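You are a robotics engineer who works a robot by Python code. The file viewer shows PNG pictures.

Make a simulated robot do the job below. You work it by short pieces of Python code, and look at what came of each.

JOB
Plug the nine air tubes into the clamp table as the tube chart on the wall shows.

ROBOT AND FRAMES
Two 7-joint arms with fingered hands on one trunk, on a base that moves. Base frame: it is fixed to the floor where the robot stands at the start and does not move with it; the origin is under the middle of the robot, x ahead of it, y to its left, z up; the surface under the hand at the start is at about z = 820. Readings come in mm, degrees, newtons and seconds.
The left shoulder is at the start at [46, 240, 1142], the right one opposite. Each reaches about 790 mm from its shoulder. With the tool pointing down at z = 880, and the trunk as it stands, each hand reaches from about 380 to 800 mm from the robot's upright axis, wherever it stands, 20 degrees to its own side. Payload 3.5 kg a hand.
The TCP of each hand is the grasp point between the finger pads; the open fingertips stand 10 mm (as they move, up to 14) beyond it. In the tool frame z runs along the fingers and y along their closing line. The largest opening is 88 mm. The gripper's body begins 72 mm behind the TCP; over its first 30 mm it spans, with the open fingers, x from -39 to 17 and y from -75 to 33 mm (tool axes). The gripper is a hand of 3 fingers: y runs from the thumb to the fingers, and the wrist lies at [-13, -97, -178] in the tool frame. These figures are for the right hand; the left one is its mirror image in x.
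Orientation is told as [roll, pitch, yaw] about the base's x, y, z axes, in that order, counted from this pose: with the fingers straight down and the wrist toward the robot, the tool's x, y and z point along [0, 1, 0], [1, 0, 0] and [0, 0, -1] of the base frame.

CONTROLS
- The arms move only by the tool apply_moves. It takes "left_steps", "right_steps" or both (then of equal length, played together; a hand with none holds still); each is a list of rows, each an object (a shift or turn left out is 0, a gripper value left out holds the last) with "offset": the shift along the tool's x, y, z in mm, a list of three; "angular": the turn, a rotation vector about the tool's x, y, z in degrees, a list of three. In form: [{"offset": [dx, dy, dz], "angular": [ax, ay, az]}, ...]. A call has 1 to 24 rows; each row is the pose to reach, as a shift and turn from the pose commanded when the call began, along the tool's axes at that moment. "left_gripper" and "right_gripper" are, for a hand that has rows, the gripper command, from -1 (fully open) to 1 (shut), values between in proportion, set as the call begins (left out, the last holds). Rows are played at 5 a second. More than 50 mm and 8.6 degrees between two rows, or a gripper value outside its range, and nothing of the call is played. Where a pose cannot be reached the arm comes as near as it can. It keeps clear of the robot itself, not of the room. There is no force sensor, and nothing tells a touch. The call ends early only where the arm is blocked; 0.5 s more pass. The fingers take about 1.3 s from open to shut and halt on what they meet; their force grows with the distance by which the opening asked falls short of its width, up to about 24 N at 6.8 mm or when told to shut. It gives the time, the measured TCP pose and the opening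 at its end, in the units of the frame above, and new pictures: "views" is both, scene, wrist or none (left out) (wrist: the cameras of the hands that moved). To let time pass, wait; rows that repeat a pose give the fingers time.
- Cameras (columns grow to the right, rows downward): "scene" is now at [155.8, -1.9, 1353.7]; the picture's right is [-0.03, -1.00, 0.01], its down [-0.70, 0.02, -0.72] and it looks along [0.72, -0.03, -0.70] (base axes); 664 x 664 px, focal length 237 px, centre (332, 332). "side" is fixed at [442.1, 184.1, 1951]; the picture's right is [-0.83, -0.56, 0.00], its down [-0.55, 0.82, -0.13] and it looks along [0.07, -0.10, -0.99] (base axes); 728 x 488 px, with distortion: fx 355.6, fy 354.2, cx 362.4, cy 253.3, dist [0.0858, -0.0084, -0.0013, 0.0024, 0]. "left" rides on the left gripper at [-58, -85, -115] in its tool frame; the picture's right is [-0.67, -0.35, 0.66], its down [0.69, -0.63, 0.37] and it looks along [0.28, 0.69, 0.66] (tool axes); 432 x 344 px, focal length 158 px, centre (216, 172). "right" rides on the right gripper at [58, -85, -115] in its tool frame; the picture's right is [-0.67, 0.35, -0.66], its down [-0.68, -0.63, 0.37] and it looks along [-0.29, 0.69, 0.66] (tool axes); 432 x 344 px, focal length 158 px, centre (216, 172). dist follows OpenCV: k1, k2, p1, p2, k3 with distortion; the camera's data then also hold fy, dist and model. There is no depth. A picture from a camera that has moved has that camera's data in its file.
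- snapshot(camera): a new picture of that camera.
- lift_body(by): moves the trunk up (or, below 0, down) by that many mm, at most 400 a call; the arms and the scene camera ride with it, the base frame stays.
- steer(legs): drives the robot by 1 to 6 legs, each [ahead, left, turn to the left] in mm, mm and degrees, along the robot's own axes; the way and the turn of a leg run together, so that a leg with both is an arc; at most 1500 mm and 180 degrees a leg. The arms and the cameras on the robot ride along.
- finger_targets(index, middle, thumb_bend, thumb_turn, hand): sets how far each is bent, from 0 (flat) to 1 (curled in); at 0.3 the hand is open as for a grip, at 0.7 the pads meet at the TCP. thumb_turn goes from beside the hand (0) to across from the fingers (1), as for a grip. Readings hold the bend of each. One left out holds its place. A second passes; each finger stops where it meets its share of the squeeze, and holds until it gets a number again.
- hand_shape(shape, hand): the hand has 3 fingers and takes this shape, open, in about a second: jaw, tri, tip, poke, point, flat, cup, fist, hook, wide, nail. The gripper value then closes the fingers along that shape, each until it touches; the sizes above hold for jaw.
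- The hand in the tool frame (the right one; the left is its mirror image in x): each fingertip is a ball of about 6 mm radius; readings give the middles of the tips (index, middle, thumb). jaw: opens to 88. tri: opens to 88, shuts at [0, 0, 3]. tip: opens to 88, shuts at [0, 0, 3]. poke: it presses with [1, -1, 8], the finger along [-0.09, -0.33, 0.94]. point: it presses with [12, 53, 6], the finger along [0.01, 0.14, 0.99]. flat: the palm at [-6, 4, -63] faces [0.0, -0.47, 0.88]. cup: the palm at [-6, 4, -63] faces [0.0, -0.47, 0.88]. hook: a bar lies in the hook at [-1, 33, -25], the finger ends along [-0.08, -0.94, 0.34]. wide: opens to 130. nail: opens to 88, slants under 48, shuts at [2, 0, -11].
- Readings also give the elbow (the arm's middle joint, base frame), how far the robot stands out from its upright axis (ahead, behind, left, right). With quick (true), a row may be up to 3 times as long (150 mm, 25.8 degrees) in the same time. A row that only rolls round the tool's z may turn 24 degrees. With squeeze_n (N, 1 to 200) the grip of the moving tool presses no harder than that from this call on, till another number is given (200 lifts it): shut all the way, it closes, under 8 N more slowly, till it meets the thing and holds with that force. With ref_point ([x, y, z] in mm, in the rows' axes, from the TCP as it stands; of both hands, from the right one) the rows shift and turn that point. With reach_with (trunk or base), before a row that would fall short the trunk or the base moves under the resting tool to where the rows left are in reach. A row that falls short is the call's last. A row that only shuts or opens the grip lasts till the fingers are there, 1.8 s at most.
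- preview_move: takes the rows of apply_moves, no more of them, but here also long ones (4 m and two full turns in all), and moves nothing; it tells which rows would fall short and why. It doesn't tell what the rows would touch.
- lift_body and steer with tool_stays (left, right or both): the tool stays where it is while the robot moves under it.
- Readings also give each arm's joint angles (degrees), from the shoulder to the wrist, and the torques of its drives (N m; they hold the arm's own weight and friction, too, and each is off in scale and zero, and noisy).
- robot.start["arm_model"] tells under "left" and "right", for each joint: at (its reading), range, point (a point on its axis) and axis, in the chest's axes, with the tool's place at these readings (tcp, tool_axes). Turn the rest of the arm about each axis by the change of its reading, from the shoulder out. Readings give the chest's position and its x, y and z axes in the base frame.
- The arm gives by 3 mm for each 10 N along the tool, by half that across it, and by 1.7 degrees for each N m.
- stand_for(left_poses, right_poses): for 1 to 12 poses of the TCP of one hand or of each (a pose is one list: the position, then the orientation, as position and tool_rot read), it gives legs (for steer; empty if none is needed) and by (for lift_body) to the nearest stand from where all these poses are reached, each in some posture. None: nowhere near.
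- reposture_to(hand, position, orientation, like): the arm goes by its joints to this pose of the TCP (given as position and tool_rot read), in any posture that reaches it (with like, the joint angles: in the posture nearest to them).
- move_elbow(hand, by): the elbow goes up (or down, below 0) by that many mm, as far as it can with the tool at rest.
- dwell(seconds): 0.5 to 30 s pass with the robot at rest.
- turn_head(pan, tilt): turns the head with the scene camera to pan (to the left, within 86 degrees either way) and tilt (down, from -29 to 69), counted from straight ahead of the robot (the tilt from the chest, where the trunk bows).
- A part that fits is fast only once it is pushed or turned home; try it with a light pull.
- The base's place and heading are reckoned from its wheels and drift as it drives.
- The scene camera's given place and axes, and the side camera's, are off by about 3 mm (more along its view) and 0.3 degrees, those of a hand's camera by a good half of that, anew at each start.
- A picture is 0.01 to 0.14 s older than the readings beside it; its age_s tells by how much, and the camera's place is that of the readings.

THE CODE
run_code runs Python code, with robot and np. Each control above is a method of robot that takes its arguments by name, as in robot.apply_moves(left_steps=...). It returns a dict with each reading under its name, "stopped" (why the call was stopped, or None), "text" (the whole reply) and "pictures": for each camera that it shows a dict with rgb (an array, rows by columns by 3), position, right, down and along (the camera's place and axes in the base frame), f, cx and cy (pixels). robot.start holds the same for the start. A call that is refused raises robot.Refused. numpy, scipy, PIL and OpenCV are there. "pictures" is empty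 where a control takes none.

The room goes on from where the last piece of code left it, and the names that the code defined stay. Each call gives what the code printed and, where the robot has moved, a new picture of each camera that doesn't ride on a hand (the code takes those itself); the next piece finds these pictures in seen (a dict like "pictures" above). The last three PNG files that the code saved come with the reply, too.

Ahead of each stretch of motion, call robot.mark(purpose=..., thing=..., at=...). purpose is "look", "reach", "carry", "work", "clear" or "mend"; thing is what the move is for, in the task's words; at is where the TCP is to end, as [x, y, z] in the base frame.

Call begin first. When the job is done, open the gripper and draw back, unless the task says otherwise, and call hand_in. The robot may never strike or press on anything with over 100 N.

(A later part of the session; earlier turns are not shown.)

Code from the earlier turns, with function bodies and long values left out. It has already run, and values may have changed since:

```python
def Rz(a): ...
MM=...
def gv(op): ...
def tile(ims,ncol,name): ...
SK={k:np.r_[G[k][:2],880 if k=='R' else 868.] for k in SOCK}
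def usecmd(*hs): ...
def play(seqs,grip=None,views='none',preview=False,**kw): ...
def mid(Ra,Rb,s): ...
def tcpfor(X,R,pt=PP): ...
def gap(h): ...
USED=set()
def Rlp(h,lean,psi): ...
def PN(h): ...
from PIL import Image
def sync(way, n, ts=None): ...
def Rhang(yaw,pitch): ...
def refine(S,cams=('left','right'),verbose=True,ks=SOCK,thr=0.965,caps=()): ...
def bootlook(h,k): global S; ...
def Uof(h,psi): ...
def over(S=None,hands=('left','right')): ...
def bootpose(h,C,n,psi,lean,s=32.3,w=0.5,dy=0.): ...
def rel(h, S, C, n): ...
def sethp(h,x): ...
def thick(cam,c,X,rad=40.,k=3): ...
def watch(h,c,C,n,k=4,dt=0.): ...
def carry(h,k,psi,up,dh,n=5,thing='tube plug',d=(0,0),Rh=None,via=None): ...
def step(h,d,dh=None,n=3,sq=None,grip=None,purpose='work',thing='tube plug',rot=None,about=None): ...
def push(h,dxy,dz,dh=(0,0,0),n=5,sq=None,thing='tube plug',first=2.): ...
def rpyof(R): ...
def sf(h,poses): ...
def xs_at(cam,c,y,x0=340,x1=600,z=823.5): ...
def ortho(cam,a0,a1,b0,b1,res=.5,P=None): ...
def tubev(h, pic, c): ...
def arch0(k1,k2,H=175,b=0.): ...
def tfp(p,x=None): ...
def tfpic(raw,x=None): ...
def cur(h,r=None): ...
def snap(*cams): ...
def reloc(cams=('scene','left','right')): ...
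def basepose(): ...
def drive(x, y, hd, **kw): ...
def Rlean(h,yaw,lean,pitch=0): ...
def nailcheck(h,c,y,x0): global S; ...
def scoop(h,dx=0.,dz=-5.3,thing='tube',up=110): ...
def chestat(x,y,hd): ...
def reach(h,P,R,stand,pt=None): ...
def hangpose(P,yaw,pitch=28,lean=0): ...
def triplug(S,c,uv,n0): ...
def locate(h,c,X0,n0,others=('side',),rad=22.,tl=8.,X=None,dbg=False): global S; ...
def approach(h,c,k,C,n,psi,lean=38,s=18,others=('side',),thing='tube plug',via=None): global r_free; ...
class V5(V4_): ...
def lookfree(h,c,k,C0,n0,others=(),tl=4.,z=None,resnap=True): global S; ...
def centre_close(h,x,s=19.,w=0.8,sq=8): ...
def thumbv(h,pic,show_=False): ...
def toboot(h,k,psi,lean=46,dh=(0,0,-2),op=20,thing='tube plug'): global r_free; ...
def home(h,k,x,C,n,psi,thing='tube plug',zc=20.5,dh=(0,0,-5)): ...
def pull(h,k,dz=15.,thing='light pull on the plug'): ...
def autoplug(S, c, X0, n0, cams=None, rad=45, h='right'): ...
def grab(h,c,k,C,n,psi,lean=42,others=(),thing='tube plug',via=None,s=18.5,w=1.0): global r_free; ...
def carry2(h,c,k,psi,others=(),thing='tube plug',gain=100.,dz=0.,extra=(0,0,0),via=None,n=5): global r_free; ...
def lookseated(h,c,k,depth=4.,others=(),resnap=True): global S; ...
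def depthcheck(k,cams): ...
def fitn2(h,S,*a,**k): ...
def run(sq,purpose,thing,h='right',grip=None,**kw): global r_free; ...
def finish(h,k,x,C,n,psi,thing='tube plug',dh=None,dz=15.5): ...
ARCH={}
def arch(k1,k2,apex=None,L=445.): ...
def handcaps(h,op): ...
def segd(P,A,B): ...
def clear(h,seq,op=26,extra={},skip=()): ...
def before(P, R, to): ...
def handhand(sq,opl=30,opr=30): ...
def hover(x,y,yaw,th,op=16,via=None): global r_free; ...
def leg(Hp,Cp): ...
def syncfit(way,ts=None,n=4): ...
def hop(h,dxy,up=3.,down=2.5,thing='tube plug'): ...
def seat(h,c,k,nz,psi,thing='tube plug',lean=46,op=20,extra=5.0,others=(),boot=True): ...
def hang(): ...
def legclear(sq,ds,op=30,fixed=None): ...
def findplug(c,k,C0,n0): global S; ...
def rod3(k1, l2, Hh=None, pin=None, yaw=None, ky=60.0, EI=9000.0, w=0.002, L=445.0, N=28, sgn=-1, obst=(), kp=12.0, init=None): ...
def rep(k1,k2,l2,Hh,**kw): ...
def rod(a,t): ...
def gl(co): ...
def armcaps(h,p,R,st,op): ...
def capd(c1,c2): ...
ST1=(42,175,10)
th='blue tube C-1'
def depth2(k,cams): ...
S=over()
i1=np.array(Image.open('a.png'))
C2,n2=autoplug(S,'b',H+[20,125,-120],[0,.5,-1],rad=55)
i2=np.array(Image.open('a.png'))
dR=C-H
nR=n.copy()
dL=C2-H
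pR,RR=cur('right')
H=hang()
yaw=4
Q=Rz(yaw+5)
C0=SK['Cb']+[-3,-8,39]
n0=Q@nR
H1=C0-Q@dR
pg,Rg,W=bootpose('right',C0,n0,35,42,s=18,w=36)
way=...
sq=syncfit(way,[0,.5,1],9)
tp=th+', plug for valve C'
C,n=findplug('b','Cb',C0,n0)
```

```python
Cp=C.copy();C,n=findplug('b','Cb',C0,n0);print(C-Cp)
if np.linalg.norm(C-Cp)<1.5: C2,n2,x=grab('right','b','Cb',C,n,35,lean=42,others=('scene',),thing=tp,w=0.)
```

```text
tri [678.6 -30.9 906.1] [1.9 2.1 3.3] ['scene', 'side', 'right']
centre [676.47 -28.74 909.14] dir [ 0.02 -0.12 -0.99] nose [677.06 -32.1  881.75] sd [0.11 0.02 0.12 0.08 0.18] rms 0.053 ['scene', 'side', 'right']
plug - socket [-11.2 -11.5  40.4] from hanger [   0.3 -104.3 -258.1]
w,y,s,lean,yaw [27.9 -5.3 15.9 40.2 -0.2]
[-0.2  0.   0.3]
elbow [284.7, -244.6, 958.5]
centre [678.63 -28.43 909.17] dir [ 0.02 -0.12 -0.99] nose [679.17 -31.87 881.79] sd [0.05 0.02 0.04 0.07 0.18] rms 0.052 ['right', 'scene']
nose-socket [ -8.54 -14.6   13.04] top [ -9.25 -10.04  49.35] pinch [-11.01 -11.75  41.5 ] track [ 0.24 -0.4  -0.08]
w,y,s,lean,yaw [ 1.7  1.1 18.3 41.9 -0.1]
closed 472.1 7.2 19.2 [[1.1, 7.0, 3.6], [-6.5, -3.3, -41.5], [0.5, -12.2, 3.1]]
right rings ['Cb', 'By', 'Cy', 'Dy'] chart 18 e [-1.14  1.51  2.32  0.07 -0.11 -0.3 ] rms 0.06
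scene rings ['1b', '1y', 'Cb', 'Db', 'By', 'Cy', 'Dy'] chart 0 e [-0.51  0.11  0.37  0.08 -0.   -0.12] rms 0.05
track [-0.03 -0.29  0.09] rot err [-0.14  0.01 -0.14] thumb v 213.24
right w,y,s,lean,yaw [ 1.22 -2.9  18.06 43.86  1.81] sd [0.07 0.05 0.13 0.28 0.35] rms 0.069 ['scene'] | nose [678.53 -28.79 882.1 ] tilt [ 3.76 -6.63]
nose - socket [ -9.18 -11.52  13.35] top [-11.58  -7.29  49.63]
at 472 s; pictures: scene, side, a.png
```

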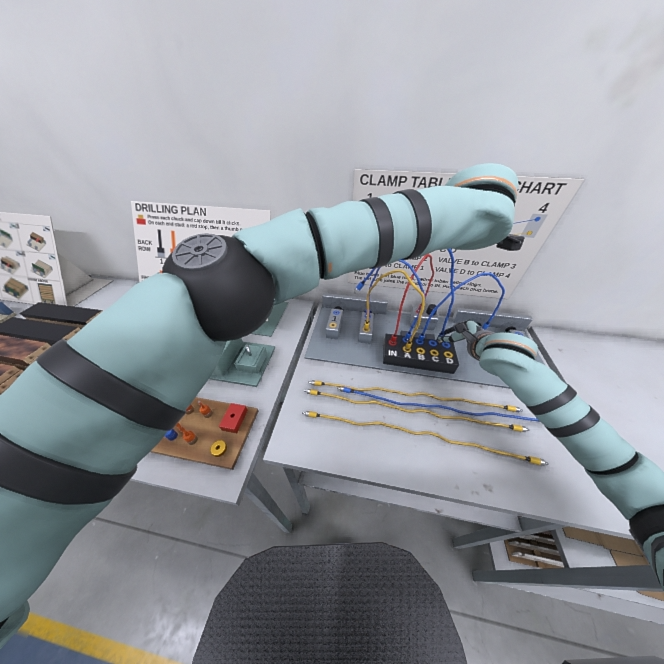

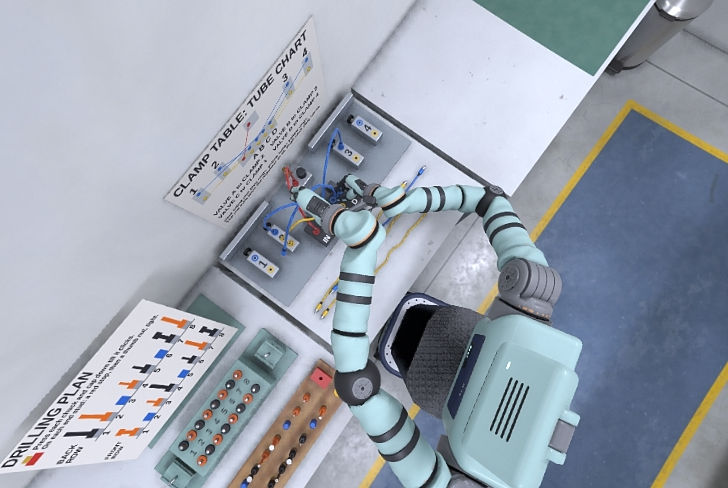

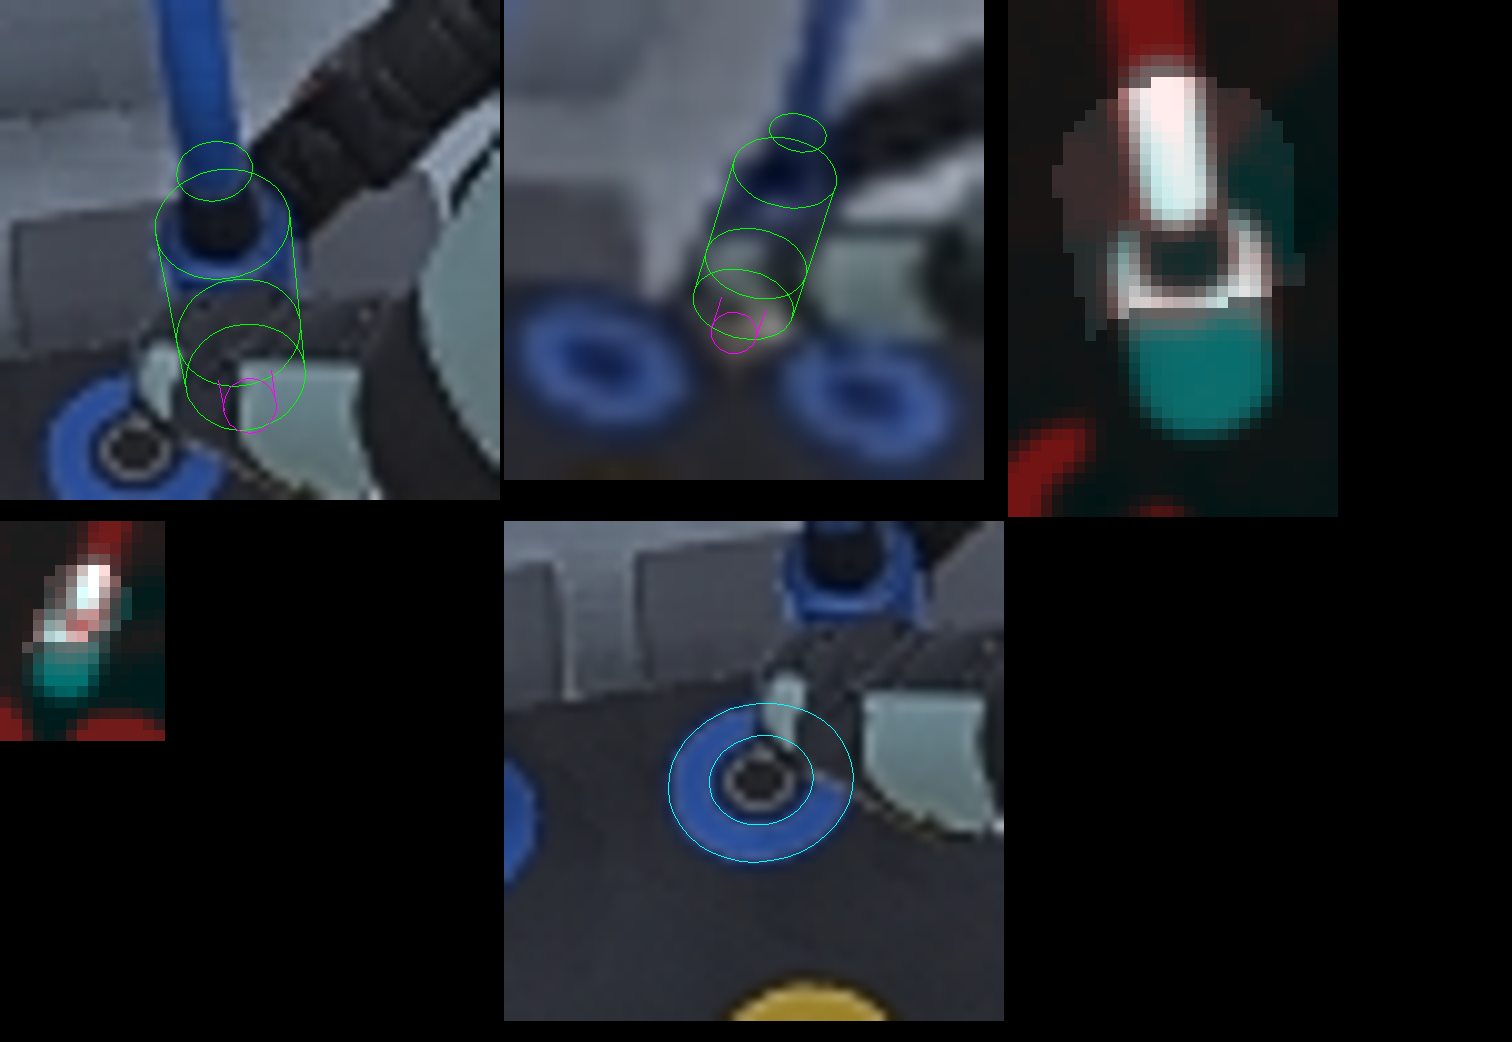

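```python
nz=carry2('right','b','Cb',35,thing=tp,gain=110,extra=(-7,0,0),dz=2)
```

```text
plug shift [ 11.    8.3 -10.1] hanger [11.2 -4.4 -8.1]
t 473.9 stopped None chest [58.6, 176.3, 1144.0]
left [693.7, 73.6, 1148.5] [0.3, -29.9, 3.6] open 0.1 tips [[-2.8, 4.1, -9.6], [5.9, -2.1, -47.9], [-2.4, -10.1, -11.7]] elb [351.3, 311.7, 1220.4] q [117.1, -1.1, -69.8, 44.4, 60.4, -82.0, 96.5]
right [688.2, -21.9, 902.4] [45.9, 1.7, -36.6] open 6.5 tips [[1.1, 8.6, 3.6], [-7.3, -2.4, -49.5], [0.1, -12.3, 2.6]] elb [299.3, -236.2, 956.4] q [27.3, 48.7, -13.5, 105.6, 43.1, -70.2, 116.4]
gap 20.9
right rings ['4b', '4y', 'By', 'Cy', 'Dy'] chart 19 e [-0.78  1.33  1.37  0.04 -0.02 -0.32] rms 0.03
track [ 1.05 -0.67  0.4 ] rot err [-0.2  -0.1  -0.01] thumb v 212.96
right w,y,s,lean,yaw [ 1.23 -2.6  18.12 42.46  0.21] sd [0.06 0.04 0.13 0.27 0.37] rms 0.061 [] | nose [688.02 -18.14 872.  ] tilt [-2.02 -0.36]
nose - socket [ 0.32 -0.88  3.25] top [ 1.61 -0.65 39.83]
at 474 s; pictures: scene, side, a.png
```

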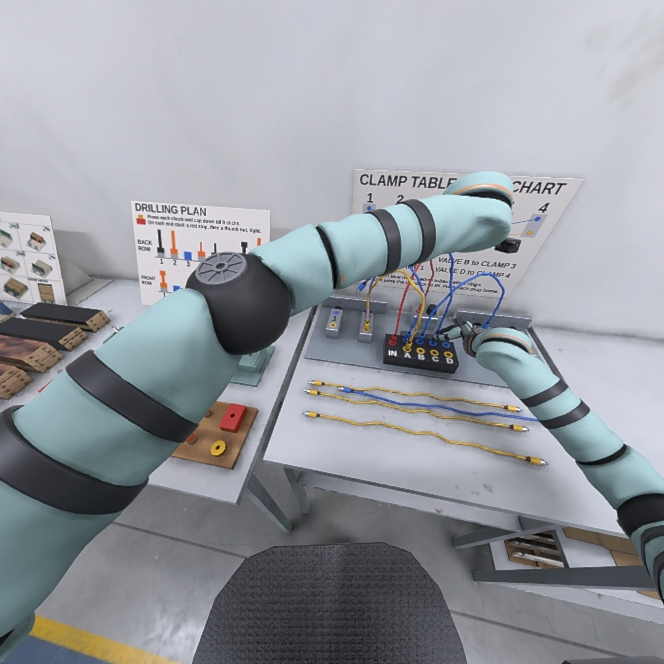

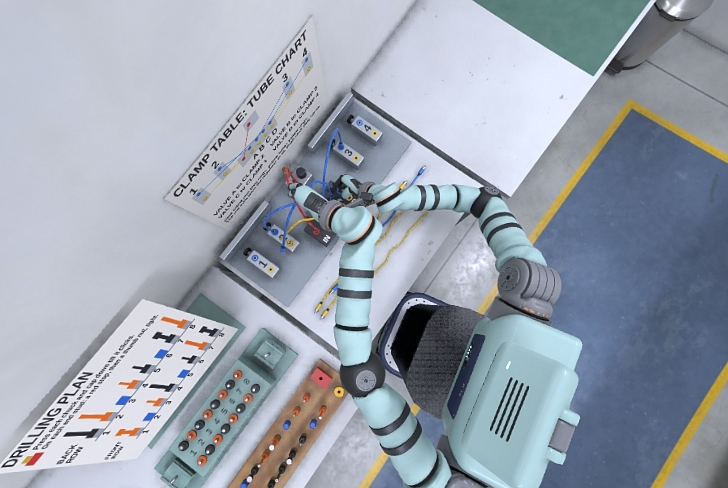

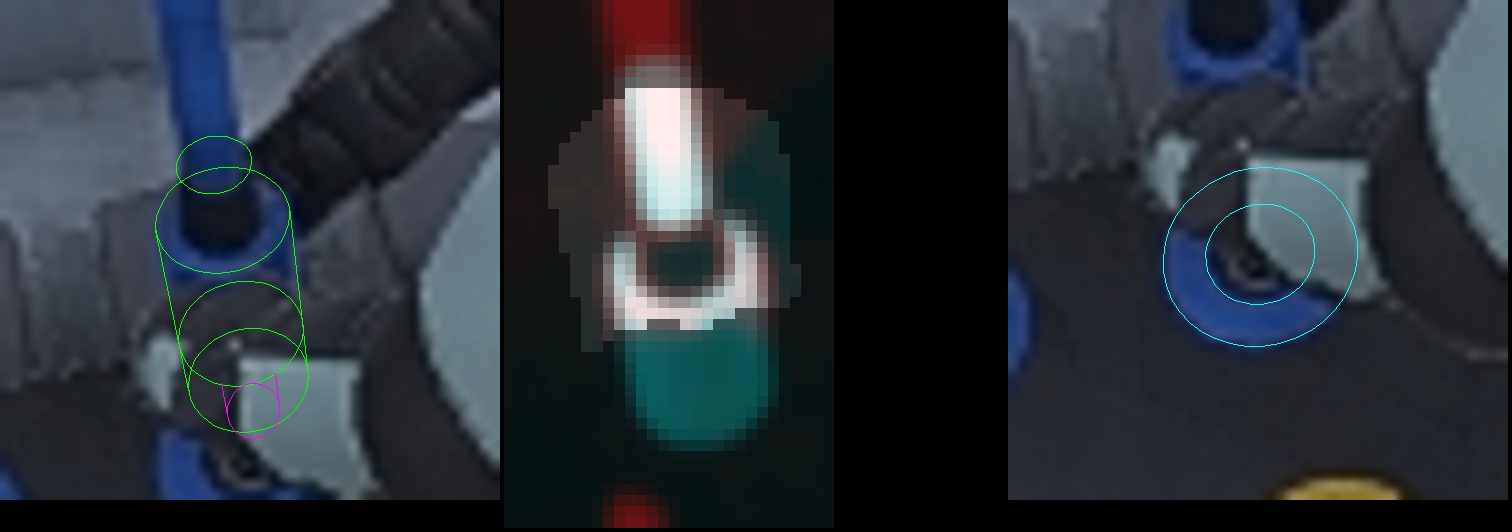

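```python
ok=seat('right','b','Cb',nz,35,thing=tp);print(ok)
```

```text
t 475.7 F [ 1.9 -0.4  5.1] gap 21.0
right rings ['4b', '4y', 'By', 'Cy', 'Dy'] chart 15 e [ 0.04  0.58  0.37  0.05 -0.11 -0.24] rms 0.04
track [-0.45 -0.24  1.84] rot err [-0.16 -0.23 -0.04] thumb v 212.34
right w,y,s,lean,yaw [ 1.98 -1.9  18.43 41.04 -0.35] sd [0.05 0.05 0.09 0.25 0.31] rms 0.063 [] | nose [686.61 -17.04 864.83] tilt [-3.2  -1.12]
nose - socket [-1.09  0.22 -3.91] top [ 0.95  0.94 32.62]
True
at 477 s; pictures: scene, side, a.png
```

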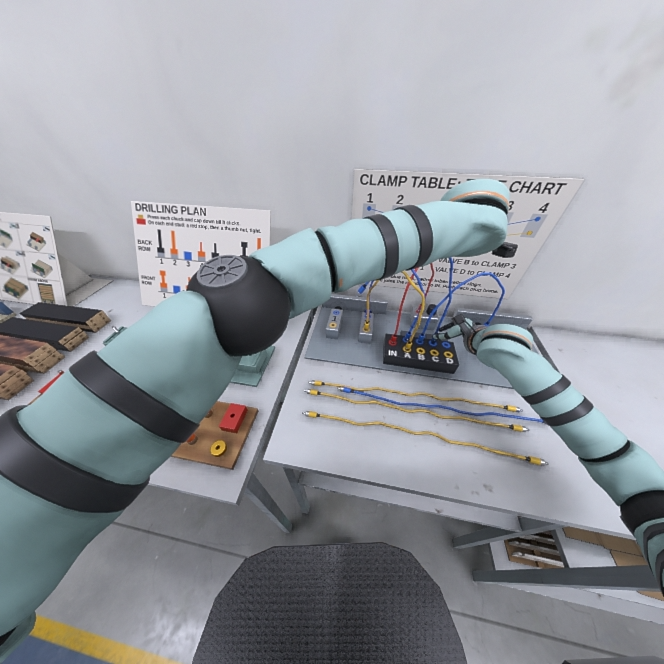

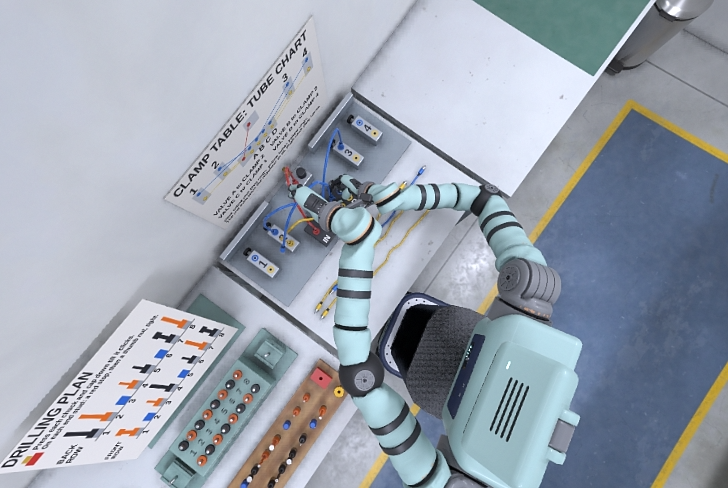

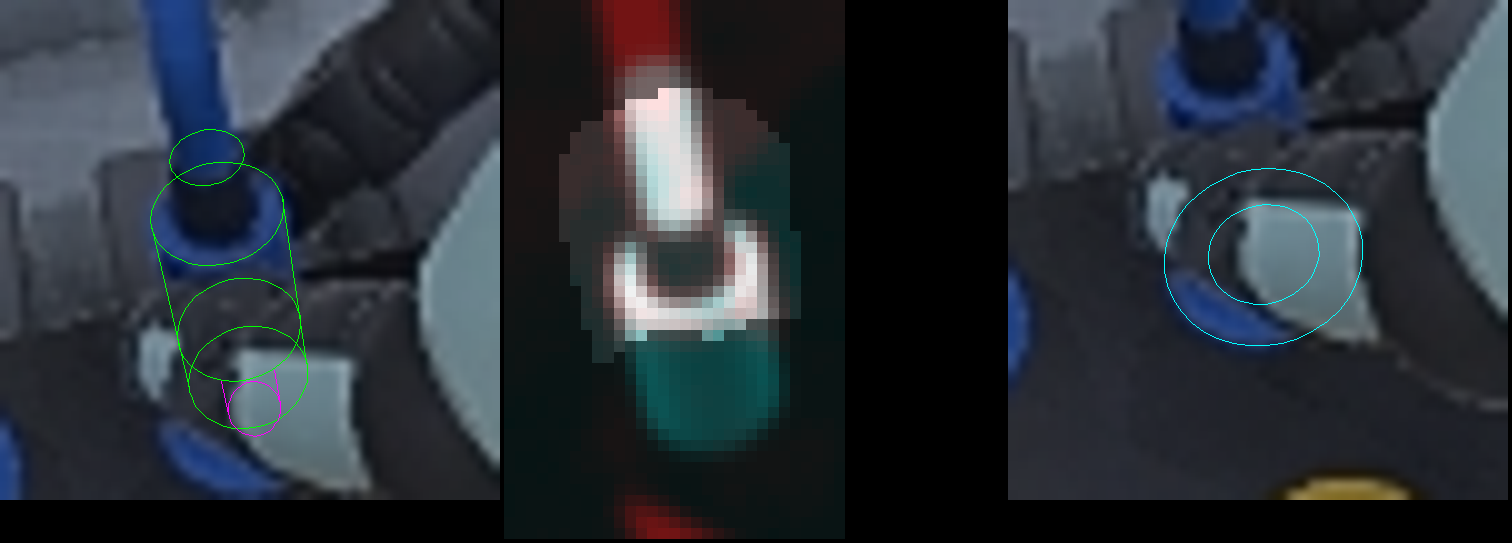

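```python
C,n,x=lookseated('right','b','Cb')
```

```text
start tilt 2.0
centre [689.04 -16.4  892.5 ] dir [-0.05 -0.03 -1.  ] nose [687.69 -17.32 864.95] sd [0.09 0.03 0.16 0.09 0.2 ] rms 0.063 ['right']
nose-socket [-0.  -0.1 -3.8] boot [ 2.1  1.4 38.7] pinch [ 0.2 -1.3 39.6] track [ 0.5 -0.8  0.6]
w,y,s,lean,yaw [ 3.3  0.  32.9 43.  -1.4]
at 477 s; pictures: a.png
```

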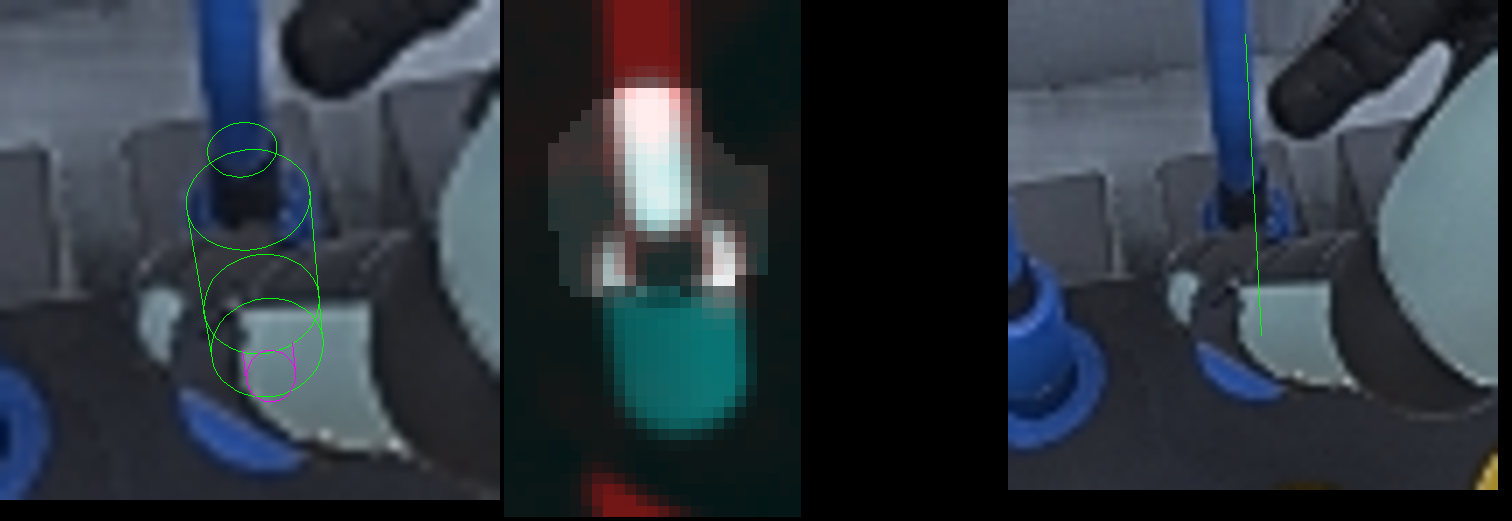

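```python
print(finish('right','Cb',x,C,n,35,thing=tp),gap('left'))
```

```text
closed 478.9 2.4 16.0 [[1.7, 8.5, 3.1], [-6.7, -2.4, -42.6], [0.4, -7.4, 3.4]]
t 481.2 None pos [683.3, -17.5, 900.3] cmd [685.7 -18.5 890.9] F [-0.3  1.  18.8] gap 16.2 [[1.7, 8.5, 3.1], [-6.4, -2.7, -49.7], [0.7, -7.7, 3.2]]
pinch [-1.6  0.5 29.6] thumb v 206.3 F [-0.5  1.1 18.6] gap 16.2
t 483.0 None pos [684.0, -16.3, 905.9] cmd [685.5 -18.7 906.4] F [ 0.3  0.5 -7.3] gap 14.5 [[1.7, 8.5, 3.1], [-6.4, -2.7, -49.7], [-1.1, -5.7, 3.7]]
pinch [-0.4  1.2 35.8] thumb v 206.7 F [ 0.3  0.4 -7.3] gap 14.5
True 13.6
at 483 s; pictures: scene, side, a.png
```

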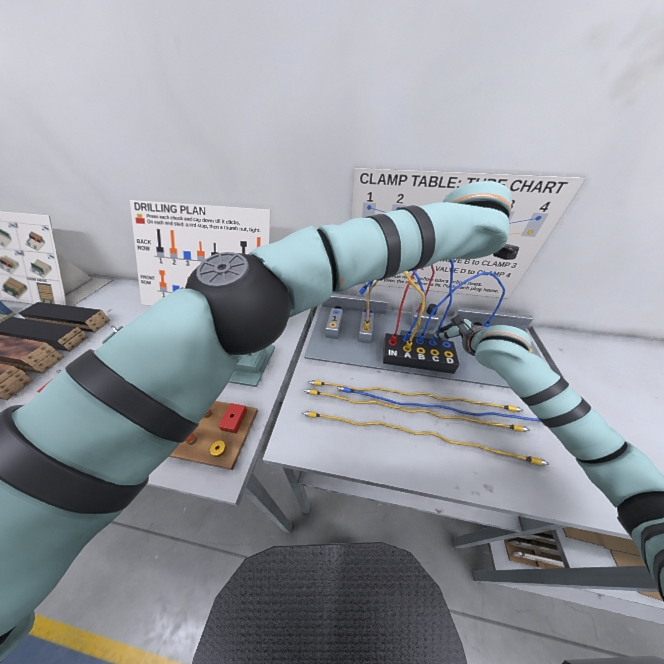

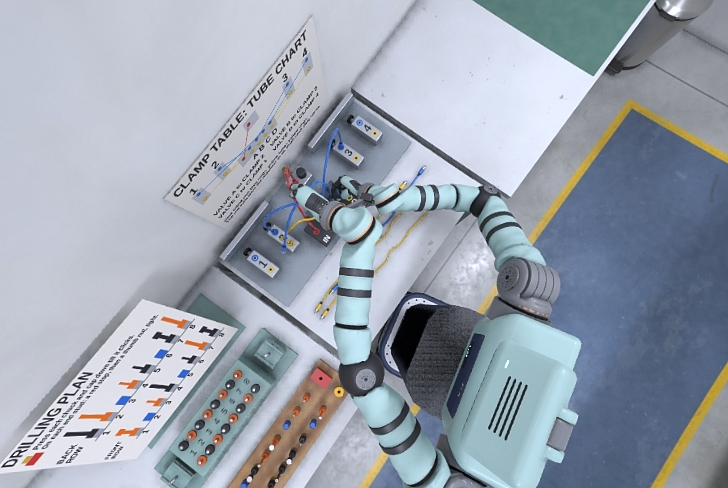

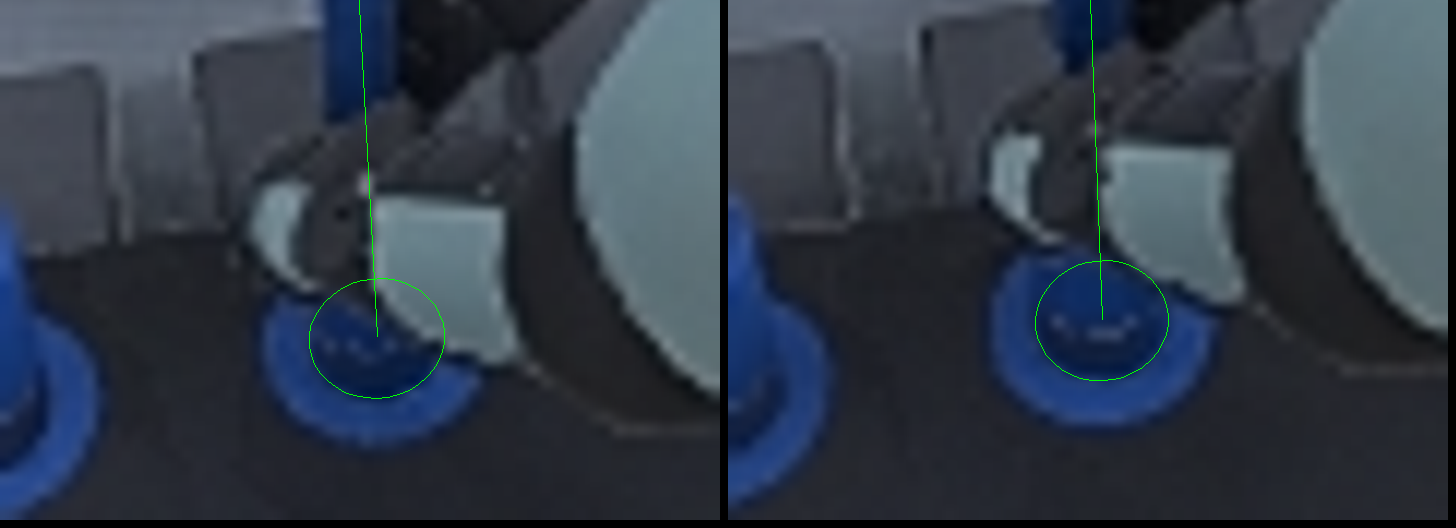

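```python
USED.add('Cb');usecmd('left','right');print(hang())
ob=[(np.array([680,70,0.]),np.array([1.,0,0]),35.,.01)]
for Hh in((735,190,1028),(735,185,1035),(730,172,1058),(722,165,1062),(715,165,1060),(705,175,1052),(725,160,1070)):
    a,b=rep('Cb','1b',165,Hh,obst=ob,kp=40)
    pg,Rg,W=bootpose('right',a['C'],a['n'],60,48,s=18,w=0);cr,e,el=armcaps('right',pg,Rg,ST1,34);p,R=hangpose(Hh,-15,15);cl,e2,el2=armcaps('left',p,R,ST1,4)
    print('     right',round(e,1),el.round(0),'left',round(e2,1),'room',capd(cl,cr),'z at y56',np.interp(56,a['P'][:,1],a['P'][:,2]).round(0))
```

```text
[ 685.6   68.9 1146.4]
Cb > 1b l2 165 H [ 735.  190. 1028.] free: plug-socket [-14.   6.   5.] n [0.09, 0.27] | pinned tilt [ 4. -5.] Fp [-0.5 -0.9  2.5] FH [ 0.8  1.1 -1. ]
     right 0.0 [347. 126. 933.] left 12.0 room (63, 7, 9) z at y56 1009.0
Cb > 1b l2 165 H [ 735.  185. 1035.] free: plug-socket [-12.   0.  12.] n [0.1, 0.27] | pinned tilt [5. 3.] Fp [-0.4 -0.7  1.9] FH [ 0.8  1.1 -0.3]
     right 0.0 [348. 124. 932.] left 13.5 room (63, 7, 9) z at y56 1014.0
Cb > 1b l2 165 H [ 730.  172. 1058.] free: plug-socket [-15.  -7.  39.] n [0.11, 0.29] | pinned tilt [13. 24.] Fp [  5.8  11.  -22.8] FH [-5.1 -9.4 26. ]
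     right 0.0 [347. 123. 931.] left 12.4 room (62, 7, 9) z at y56 1029.0
Cb > 1b l2 165 H [ 722.  165. 1062.] free: plug-socket [-26. -15.  42.] n [0.1, 0.29] | pinned tilt [14. 25.] Fp [ 11.7  20.5 -39.9] FH [-11.2 -19.3  42.9]
     right 0.0 [340. 118. 922.] left 7.0 room (63, 7, 9) z at y56 1040.0
Cb > 1b l2 165 H [ 715.  165. 1060.] free: plug-socket [-39. -16.  38.] n [0.08, 0.28] | pinned tilt [16. 25.] Fp [ 13.3  20.7 -39.7] FH [-13.  -19.7  42.6]
     right 0.0 [332. 116. 916.] left 0.0 room (63, 7, 9) z at y56 1042.0
Cb > 1b l2 165 H [ 705.  175. 1052.] free: plug-socket [-58.  -4.  30.] n [0.06, 0.29] | pinned tilt [19. 23.] Fp [  9.4  11.1 -23. ] FH [-9.4 -9.9 25.8]
     right 0.0 [321. 119. 911.] left 0.0 room (62, 8, 8) z at y56 1032.0
Cb > 1b l2 165 H [ 725.  160. 1070.] free: plug-socket [-19. -18.  52.] n [0.12, 0.29] | pinned tilt [13. 26.] Fp [ 15.4  30.2 -57.9] FH [-14.8 -28.9  61.2]
     right 0.0 [344. 119. 926.] left 12.0 room (63, 7, 9) z at y56 1044.0
at 483 s; pictures: none, as the robot has not moved
```

```python
usecmd('left','right');pR,RR=cur('right');pL,RL=cur('left');H=hang();U=Uof('right',35)
H1=np.array([728,172,1059.]);a=rod3('Cb',165,H1,obst=ob,kp=40);C0,n0=a['C'],a['n']
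pg,Rg,W=bootpose('right',C0,n0,60,48,s=18,w=48)
way={'left':[(pL,RL),hangpose((690,100,1135),-4,28),hangpose((708,140,1105),-14,23),hangpose((724,167,1068),-20,19),hangpose(H1,-20,18),hangpose(H1,-20,18)],
     'right':[(pR-30*U+[-6,0,6],RR),(np.array([600,-35,935.]),mid(RR,Rg,.15)),(np.array([572,70,945.]),mid(RR,Rg,.42)),(np.array([610,170,938.]),mid(RR,Rg,.72)),(np.array([678,218,912.]),mid(RR,Rg,.93)),(pg,Rg)]}
sq=syncfit(way,[0,.11,.27,.47,.68,.87,1],13)
sq={'right':[(pR+[0,0,-1],RR)]*1+sq['right'],'left':[(pL,RL)]*1+sq['left']}
clear('right',sq['right'],34);clear('left',sq['left'],4);handhand(sq,4,34);print(len(sq['left']),C0,n0,pg,play(sq,preview=True)['text'][:700])
```

```text
right clearance (mm,row,part) {'R': (47.5, 11.7, 4), 'Ab': (48.8, 16, 4), 'Ay': (1.4, 15.3, 4), 'Bb': (19.6, 0.3, 0)}
left clearance (mm,row,part) {'R': (52.1, 3.3, 0), 'Ab': (19.9, 14, 3), 'Ay': (11.9, 9.7, 1), 'Bb': (119.9, 0.3, 0)}
hand-hand (55.4, 13, 8, 9)
16 [761.6 261.2 909.4] [ 0.1  0.3 -1. ] [718.  238.2 900.7] every row is in reach
left fingertips at the last pose, as now bent (base frame): [[731.0, 171.0, 1060.0], [718.0, 186.0, 1095.0], [720.0, 176.0, 1057.0]]
right fingertips at the last pose, as now bent (base frame): [[723.0, 235.0, 897.0], [679.0, 215.0, 922.0], [715.0, 246.0, 898.0]]
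at 483 s; pictures: scene, side
```

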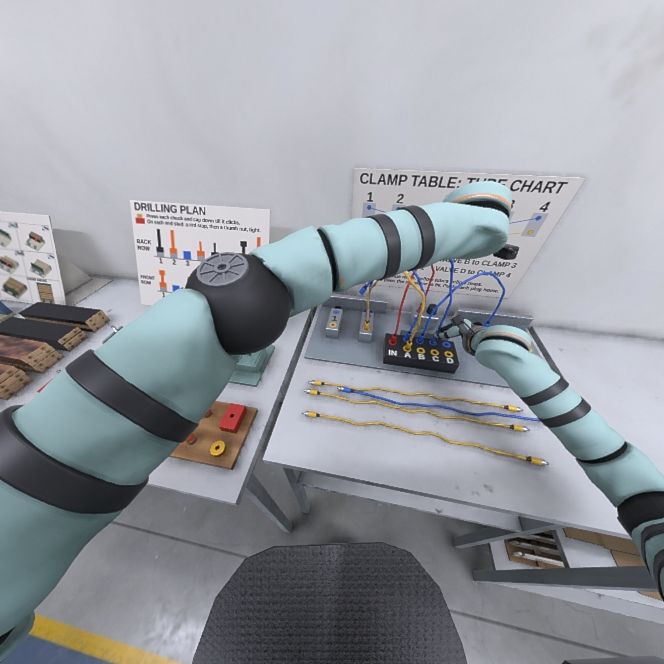

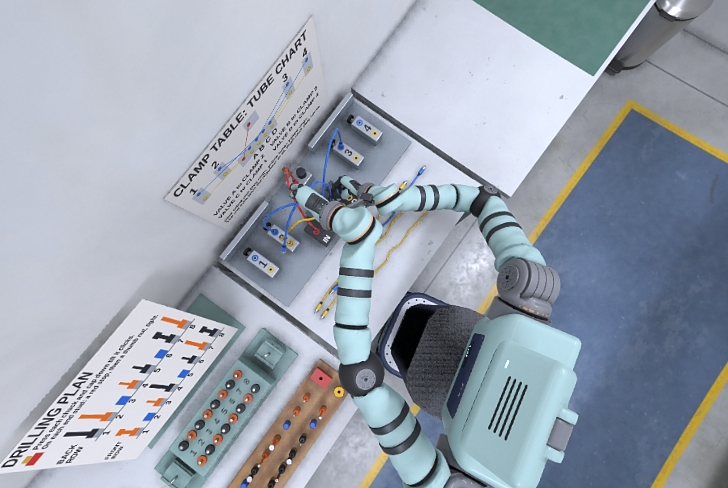

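```python
pg,Rg,W=bootpose('right',C0,n0,64,48,s=18,w=46,dy=-8)
way['right'][3:]=[(np.array([606,182,938.]),mid(RR,Rg,.72)),(np.array([672,240,914.]),mid(RR,Rg,.93)),(pg,Rg)]
sq=syncfit(way,[0,.11,.27,.47,.68,.87,1],13)
sq={'right':[(pR+[0,0,-1],RR)]*1+sq['right'],'left':[(pL,RL)]*1+sq['left']}
clear('right',sq['right'],34);tp=th+', plug for clamp 1'
if handhand(sq,4,34)>30: r=run(sq,'carry',tp,h='left',grip={'right':gv(34)})
```

```text
right clearance (mm,row,part) {'R': (62.4, 10.3, 4), 'Ab': (53.0, 0.3, 0), 'Ay': (14.2, 16, 4), 'Bb': (19.6, 0.3, 0)}
hand-hand (59.8, 13, 8, 9)
t 488.1 stopped None chest [58.8, 179.3, 1141.5]
left [731.6, 173.8, 1047.6] [0.1, -18.2, -20.3] open 0.1 tips [[-2.8, 4.1, -9.6], [7.0, -2.1, -48.7], [-2.2, -9.4, -10.8]] elb [377.2, 425.9, 1172.4] q [101.2, 16.8, -69.7, 53.4, 72.9, -53.8, 52.7]
right [713.2, 251.0, 902.9] [54.7, 12.8, -63.8] open 34.0 tips [[-0.2, 23.7, 2.8], [-7.4, -2.7, -39.5], [-0.2, -24.5, 3.2]] elb [364.8, 34.9, 944.8] q [54.8, 2.7, -26.6, 74.0, 8.5, -98.6, 167.1]
left gap 13.6
at 488 s; pictures: scene, side
```

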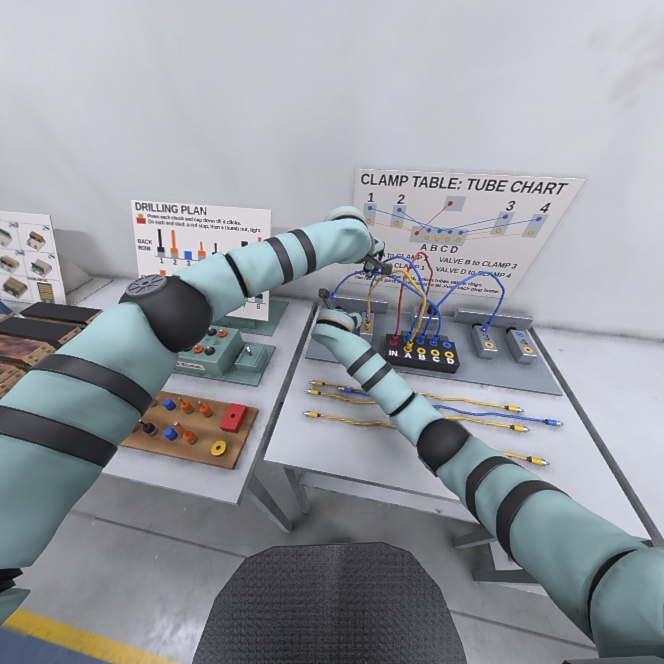

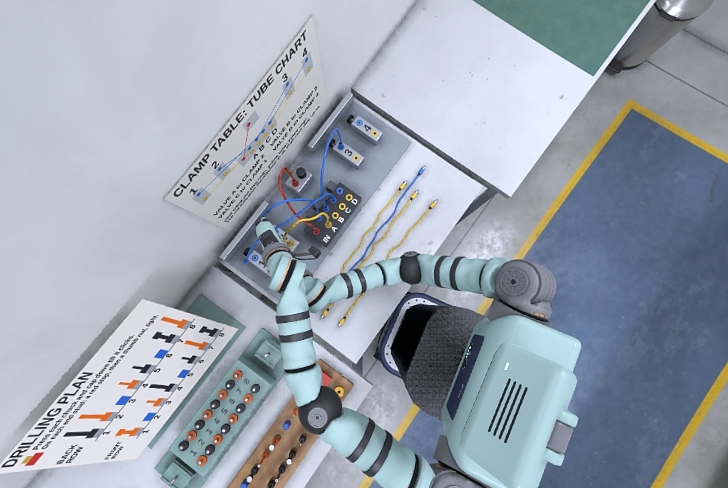

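```python
C,n=findplug('b','1b',C0,n0);over(S)
```

```text
tri [773.1 286.3 933.2] [3.7 1.2 2.6 1.8] ['scene', 'side', 'left', 'right']
centre [774.74 285.14 933.87] dir [ 0.2   0.43 -0.88] nose [780.12 297.03 909.55] sd [0.05 0.02 0.04 0.06 0.11] rms 0.053 ['scene', 'side', 'left', 'right']
plug - socket [-4.9 17.4 65.1] from hanger [  47.1  112.  -124.1]
w,y,s,lean,yaw [ 72.  -12.6  14.9  56.7  -5.8]
at 488 s; pictures: a.png, b.png
```

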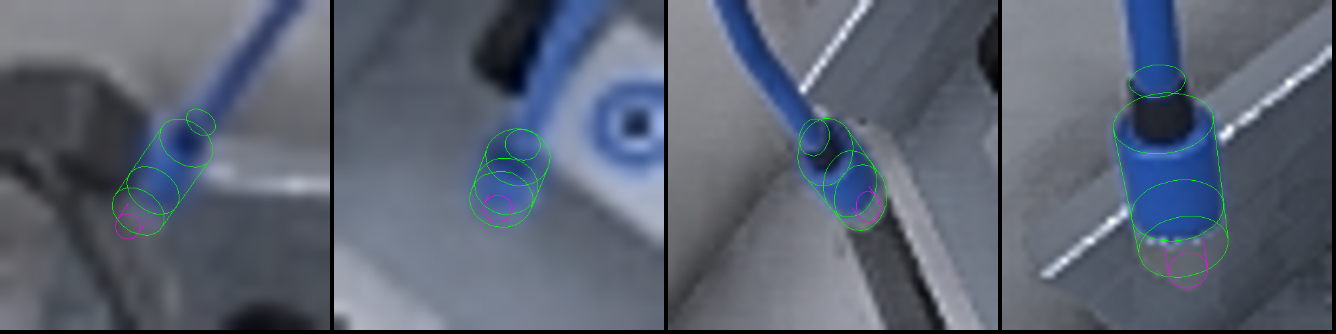

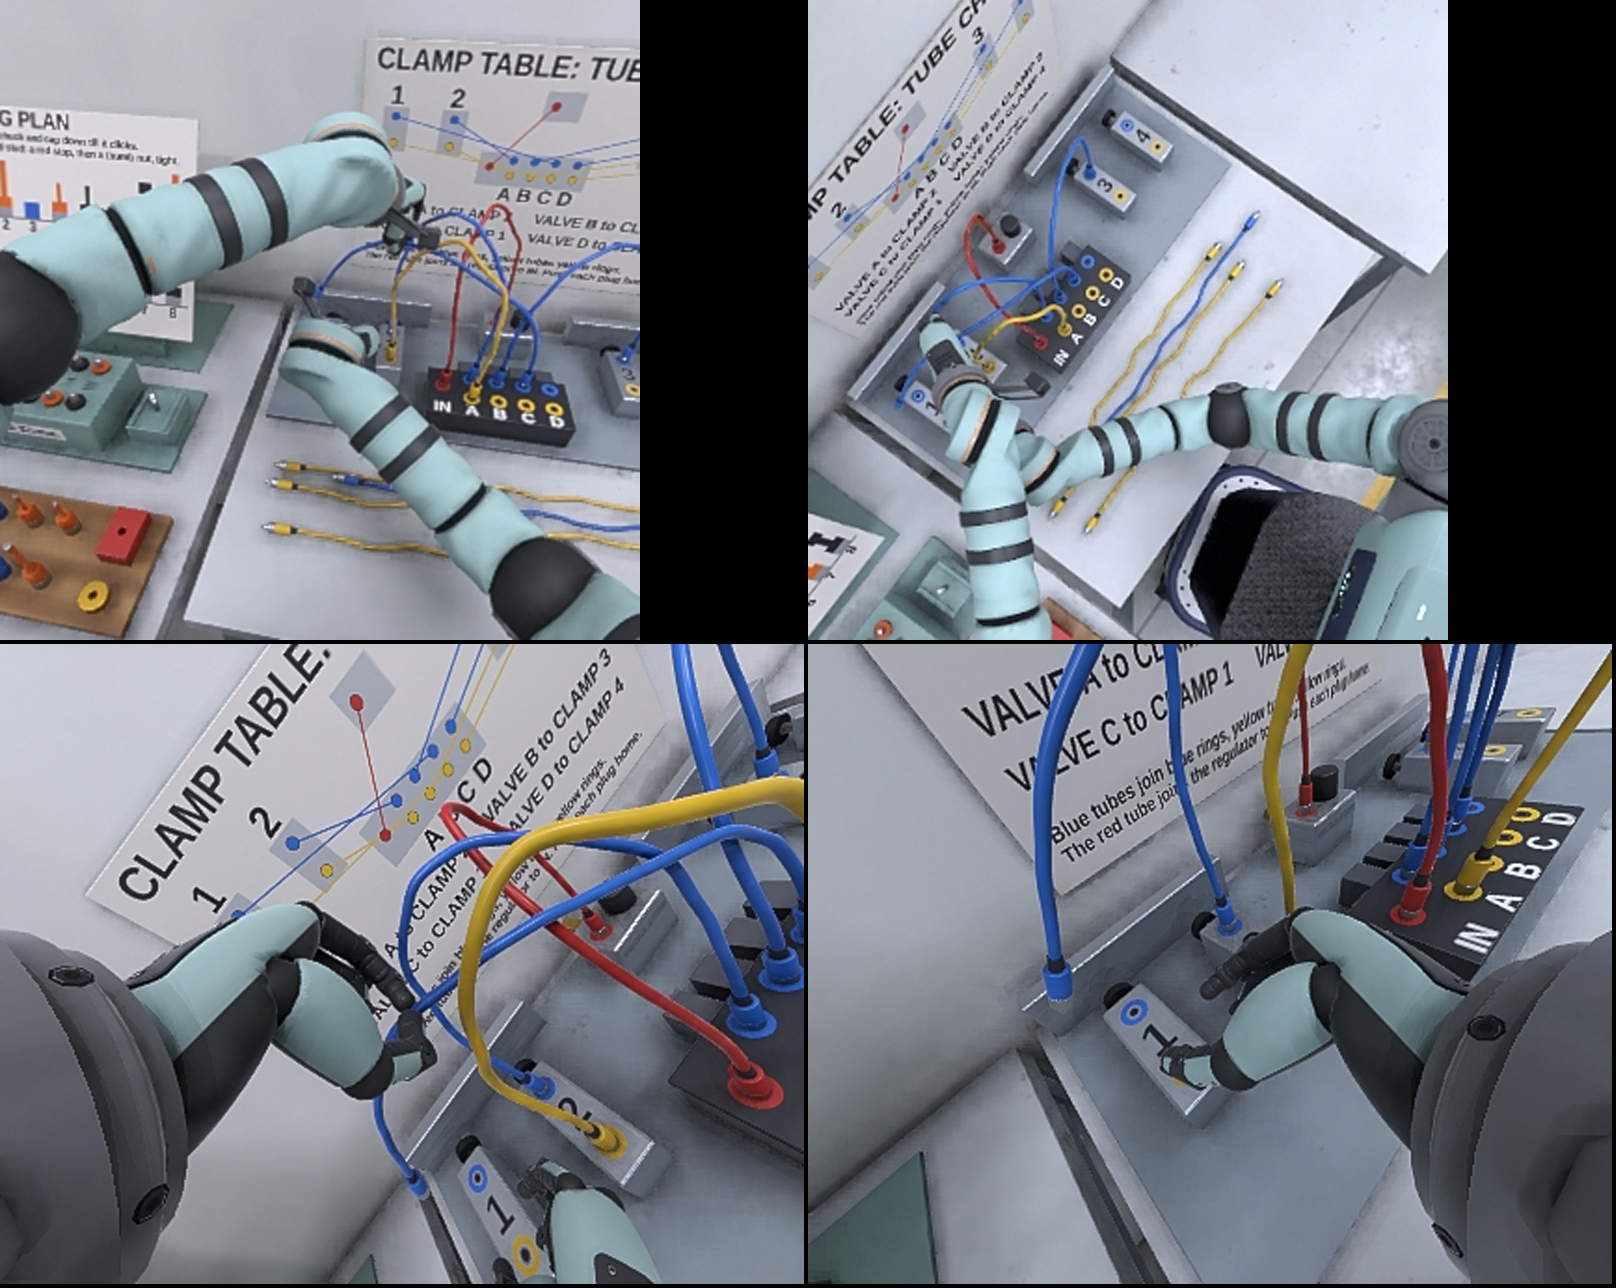

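```python
print(MM['right']['rng'])
usecmd('left','right');H=hang();H1=H+[-1,-2,-24];C0=C+[-1,-3,-25];n0=n.copy()
for psi in(45,52,60):
    for lean in(44,50):
        pg,Rg,W=bootpose('right',C0,n0,psi,lean,s=18,w=0);p2,R2,_=bootpose('right',C0,n0,psi,lean,s=18,w=30)
        Rf=Rlp('right',lean,psi);pf=tcpfor(SK['1b']+[0,0,30],Rf)
        sq=sync({'right':[(p2,R2),(pg,Rg),(pf,Rf)]},10);t=play(sq,preview=True)['text']
        cr,e,el=armcaps('right',pg,Rg,ST1,34);cl,e2,el2=armcaps('left',*hangpose(H1,-20,18),ST1,4);cr2,e,el=armcaps('right',pf+[0,0,9],Rlp('right',46,psi),ST1,22);cl2,e2,el2=armcaps('left',*hangpose((746,186,1022),-20,18),ST1,4)
        print(psi,lean,t[:150].split('\n')[0],capd(cl,cr),capd(cl2,cr2));clear('right',sq['right'],34,skip=('R','Bb'))
print(play(sync({'left':[hangpose((747,187,1020),-20,18)]},4),preview=True)['text'][:300])
```

```text
[[ -66.  170.]
 [ -23.  147.]
 [-147.  147.]
 [   2.  144.]
 [-164.  164.]
 [-164.  164.]
 [-172.  172.]]
45 44 every row is in reach (48, 7, 9) (6, 8, 8)
right clearance (mm,row,part) {'Ab': (32.7, 10, 7), 'Ay': (3.1, 4, 7)}
45 50 every row is in reach (43, 7, 9) (6, 8, 8)
right clearance (mm,row,part) {'Ab': (33.9, 10, 7), 'Ay': (2.0, 4, 7)}
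52 44 every row is in reach (50, 7, 9) (11, 8, 8)
right clearance (mm,row,part) {'Ab': (39.3, 10, 6), 'Ay': (14.6, 0.3, 4)}
52 50 every row is in reach (43, 8, 9) (11, 8, 8)
right clearance (mm,row,part) {'Ab': (39.5, 3.3, 4), 'Ay': (12.7, 4, 7)}
60 44 every row is in reach (51, 8, 9) (20, 8, 8)
right clearance (mm,row,part) {'Ab': (42.1, 10, 4), 'Ay': (15.2, 0.3, 4)}
60 50 every row is in reach (44, 8, 9) (19, 8, 8)
right clearance (mm,row,part) {'Ab': (44.4, 10, 4), 'Ay': (15.2, 0.3, 4)}
every row is in reach
left fingertips at the last pose, as now bent (base frame): [[750.0, 186.0, 1021.0], [737.0, 201.0, 1056.0], [739.0, 191.0, 1018.0]]
at 488 s; pictures: scene, side
```

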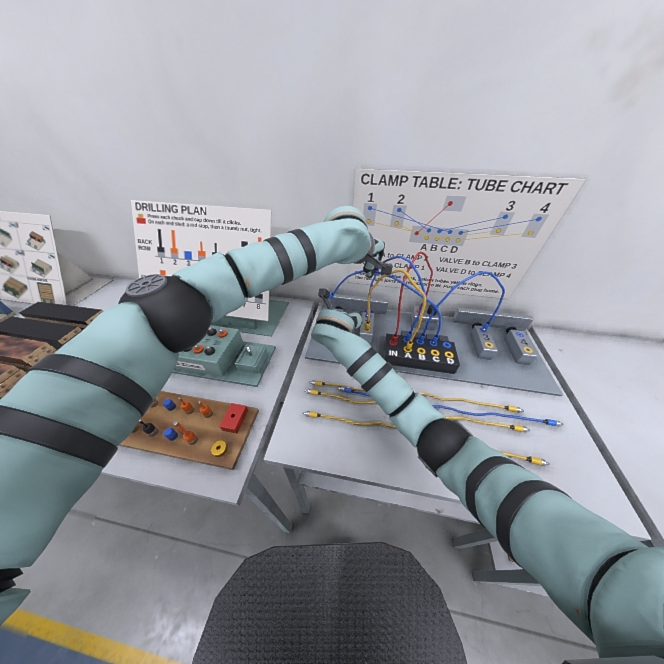

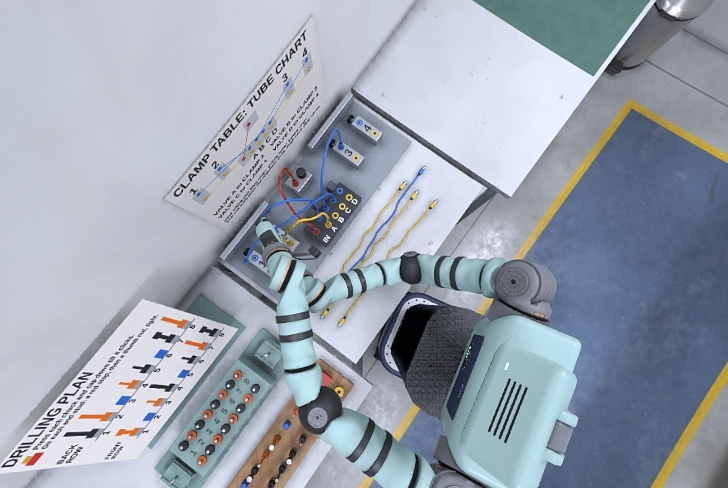

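```python
usecmd('left','right');pg,Rg,W=bootpose('right',C0,n0*[.9,.9,1]/np.linalg.norm(n0*[.9,.9,1]),60,45,s=18,w=34)
sq=syncfit({'left':[hangpose(H1,-20,17)],'right':[(pg,Rg)]},None,5);clear('right',sq['right'],34)
r=run(sq,'reach',tp)
```

```text
right clearance (mm,row,part) {'R': (81.4, 0.3, 7), 'Ab': (47.2, 5, 4), 'Ay': (14.7, 0.3, 4), 'Bb': (158.7, 0.3, 7)}
t 489.4 stopped None chest [58.6, 179.4, 1141.8]
left [731.8, 171.1, 1023.8] [-0.2, -16.9, -20.0] open 0.1 tips [[-2.8, 4.1, -9.6], [7.0, -2.1, -48.7], [-2.2, -9.4, -10.8]] elb [375.9, 420.3, 1161.7] q [99.4, 15.4, -70.2, 52.2, 72.0, -52.9, 52.5]
right [741.0, 268.5, 897.8] [65.7, 15.7, -59.9] open 34.0 tips [[-0.2, 23.7, 2.8], [-7.4, -2.7, -39.5], [-0.2, -24.5, 3.2]] elb [368.4, 31.3, 948.8] q [56.0, 3.7, -29.6, 66.3, -0.9, -80.6, 172.7]
left gap 13.6
at 490 s; pictures: scene, side
```

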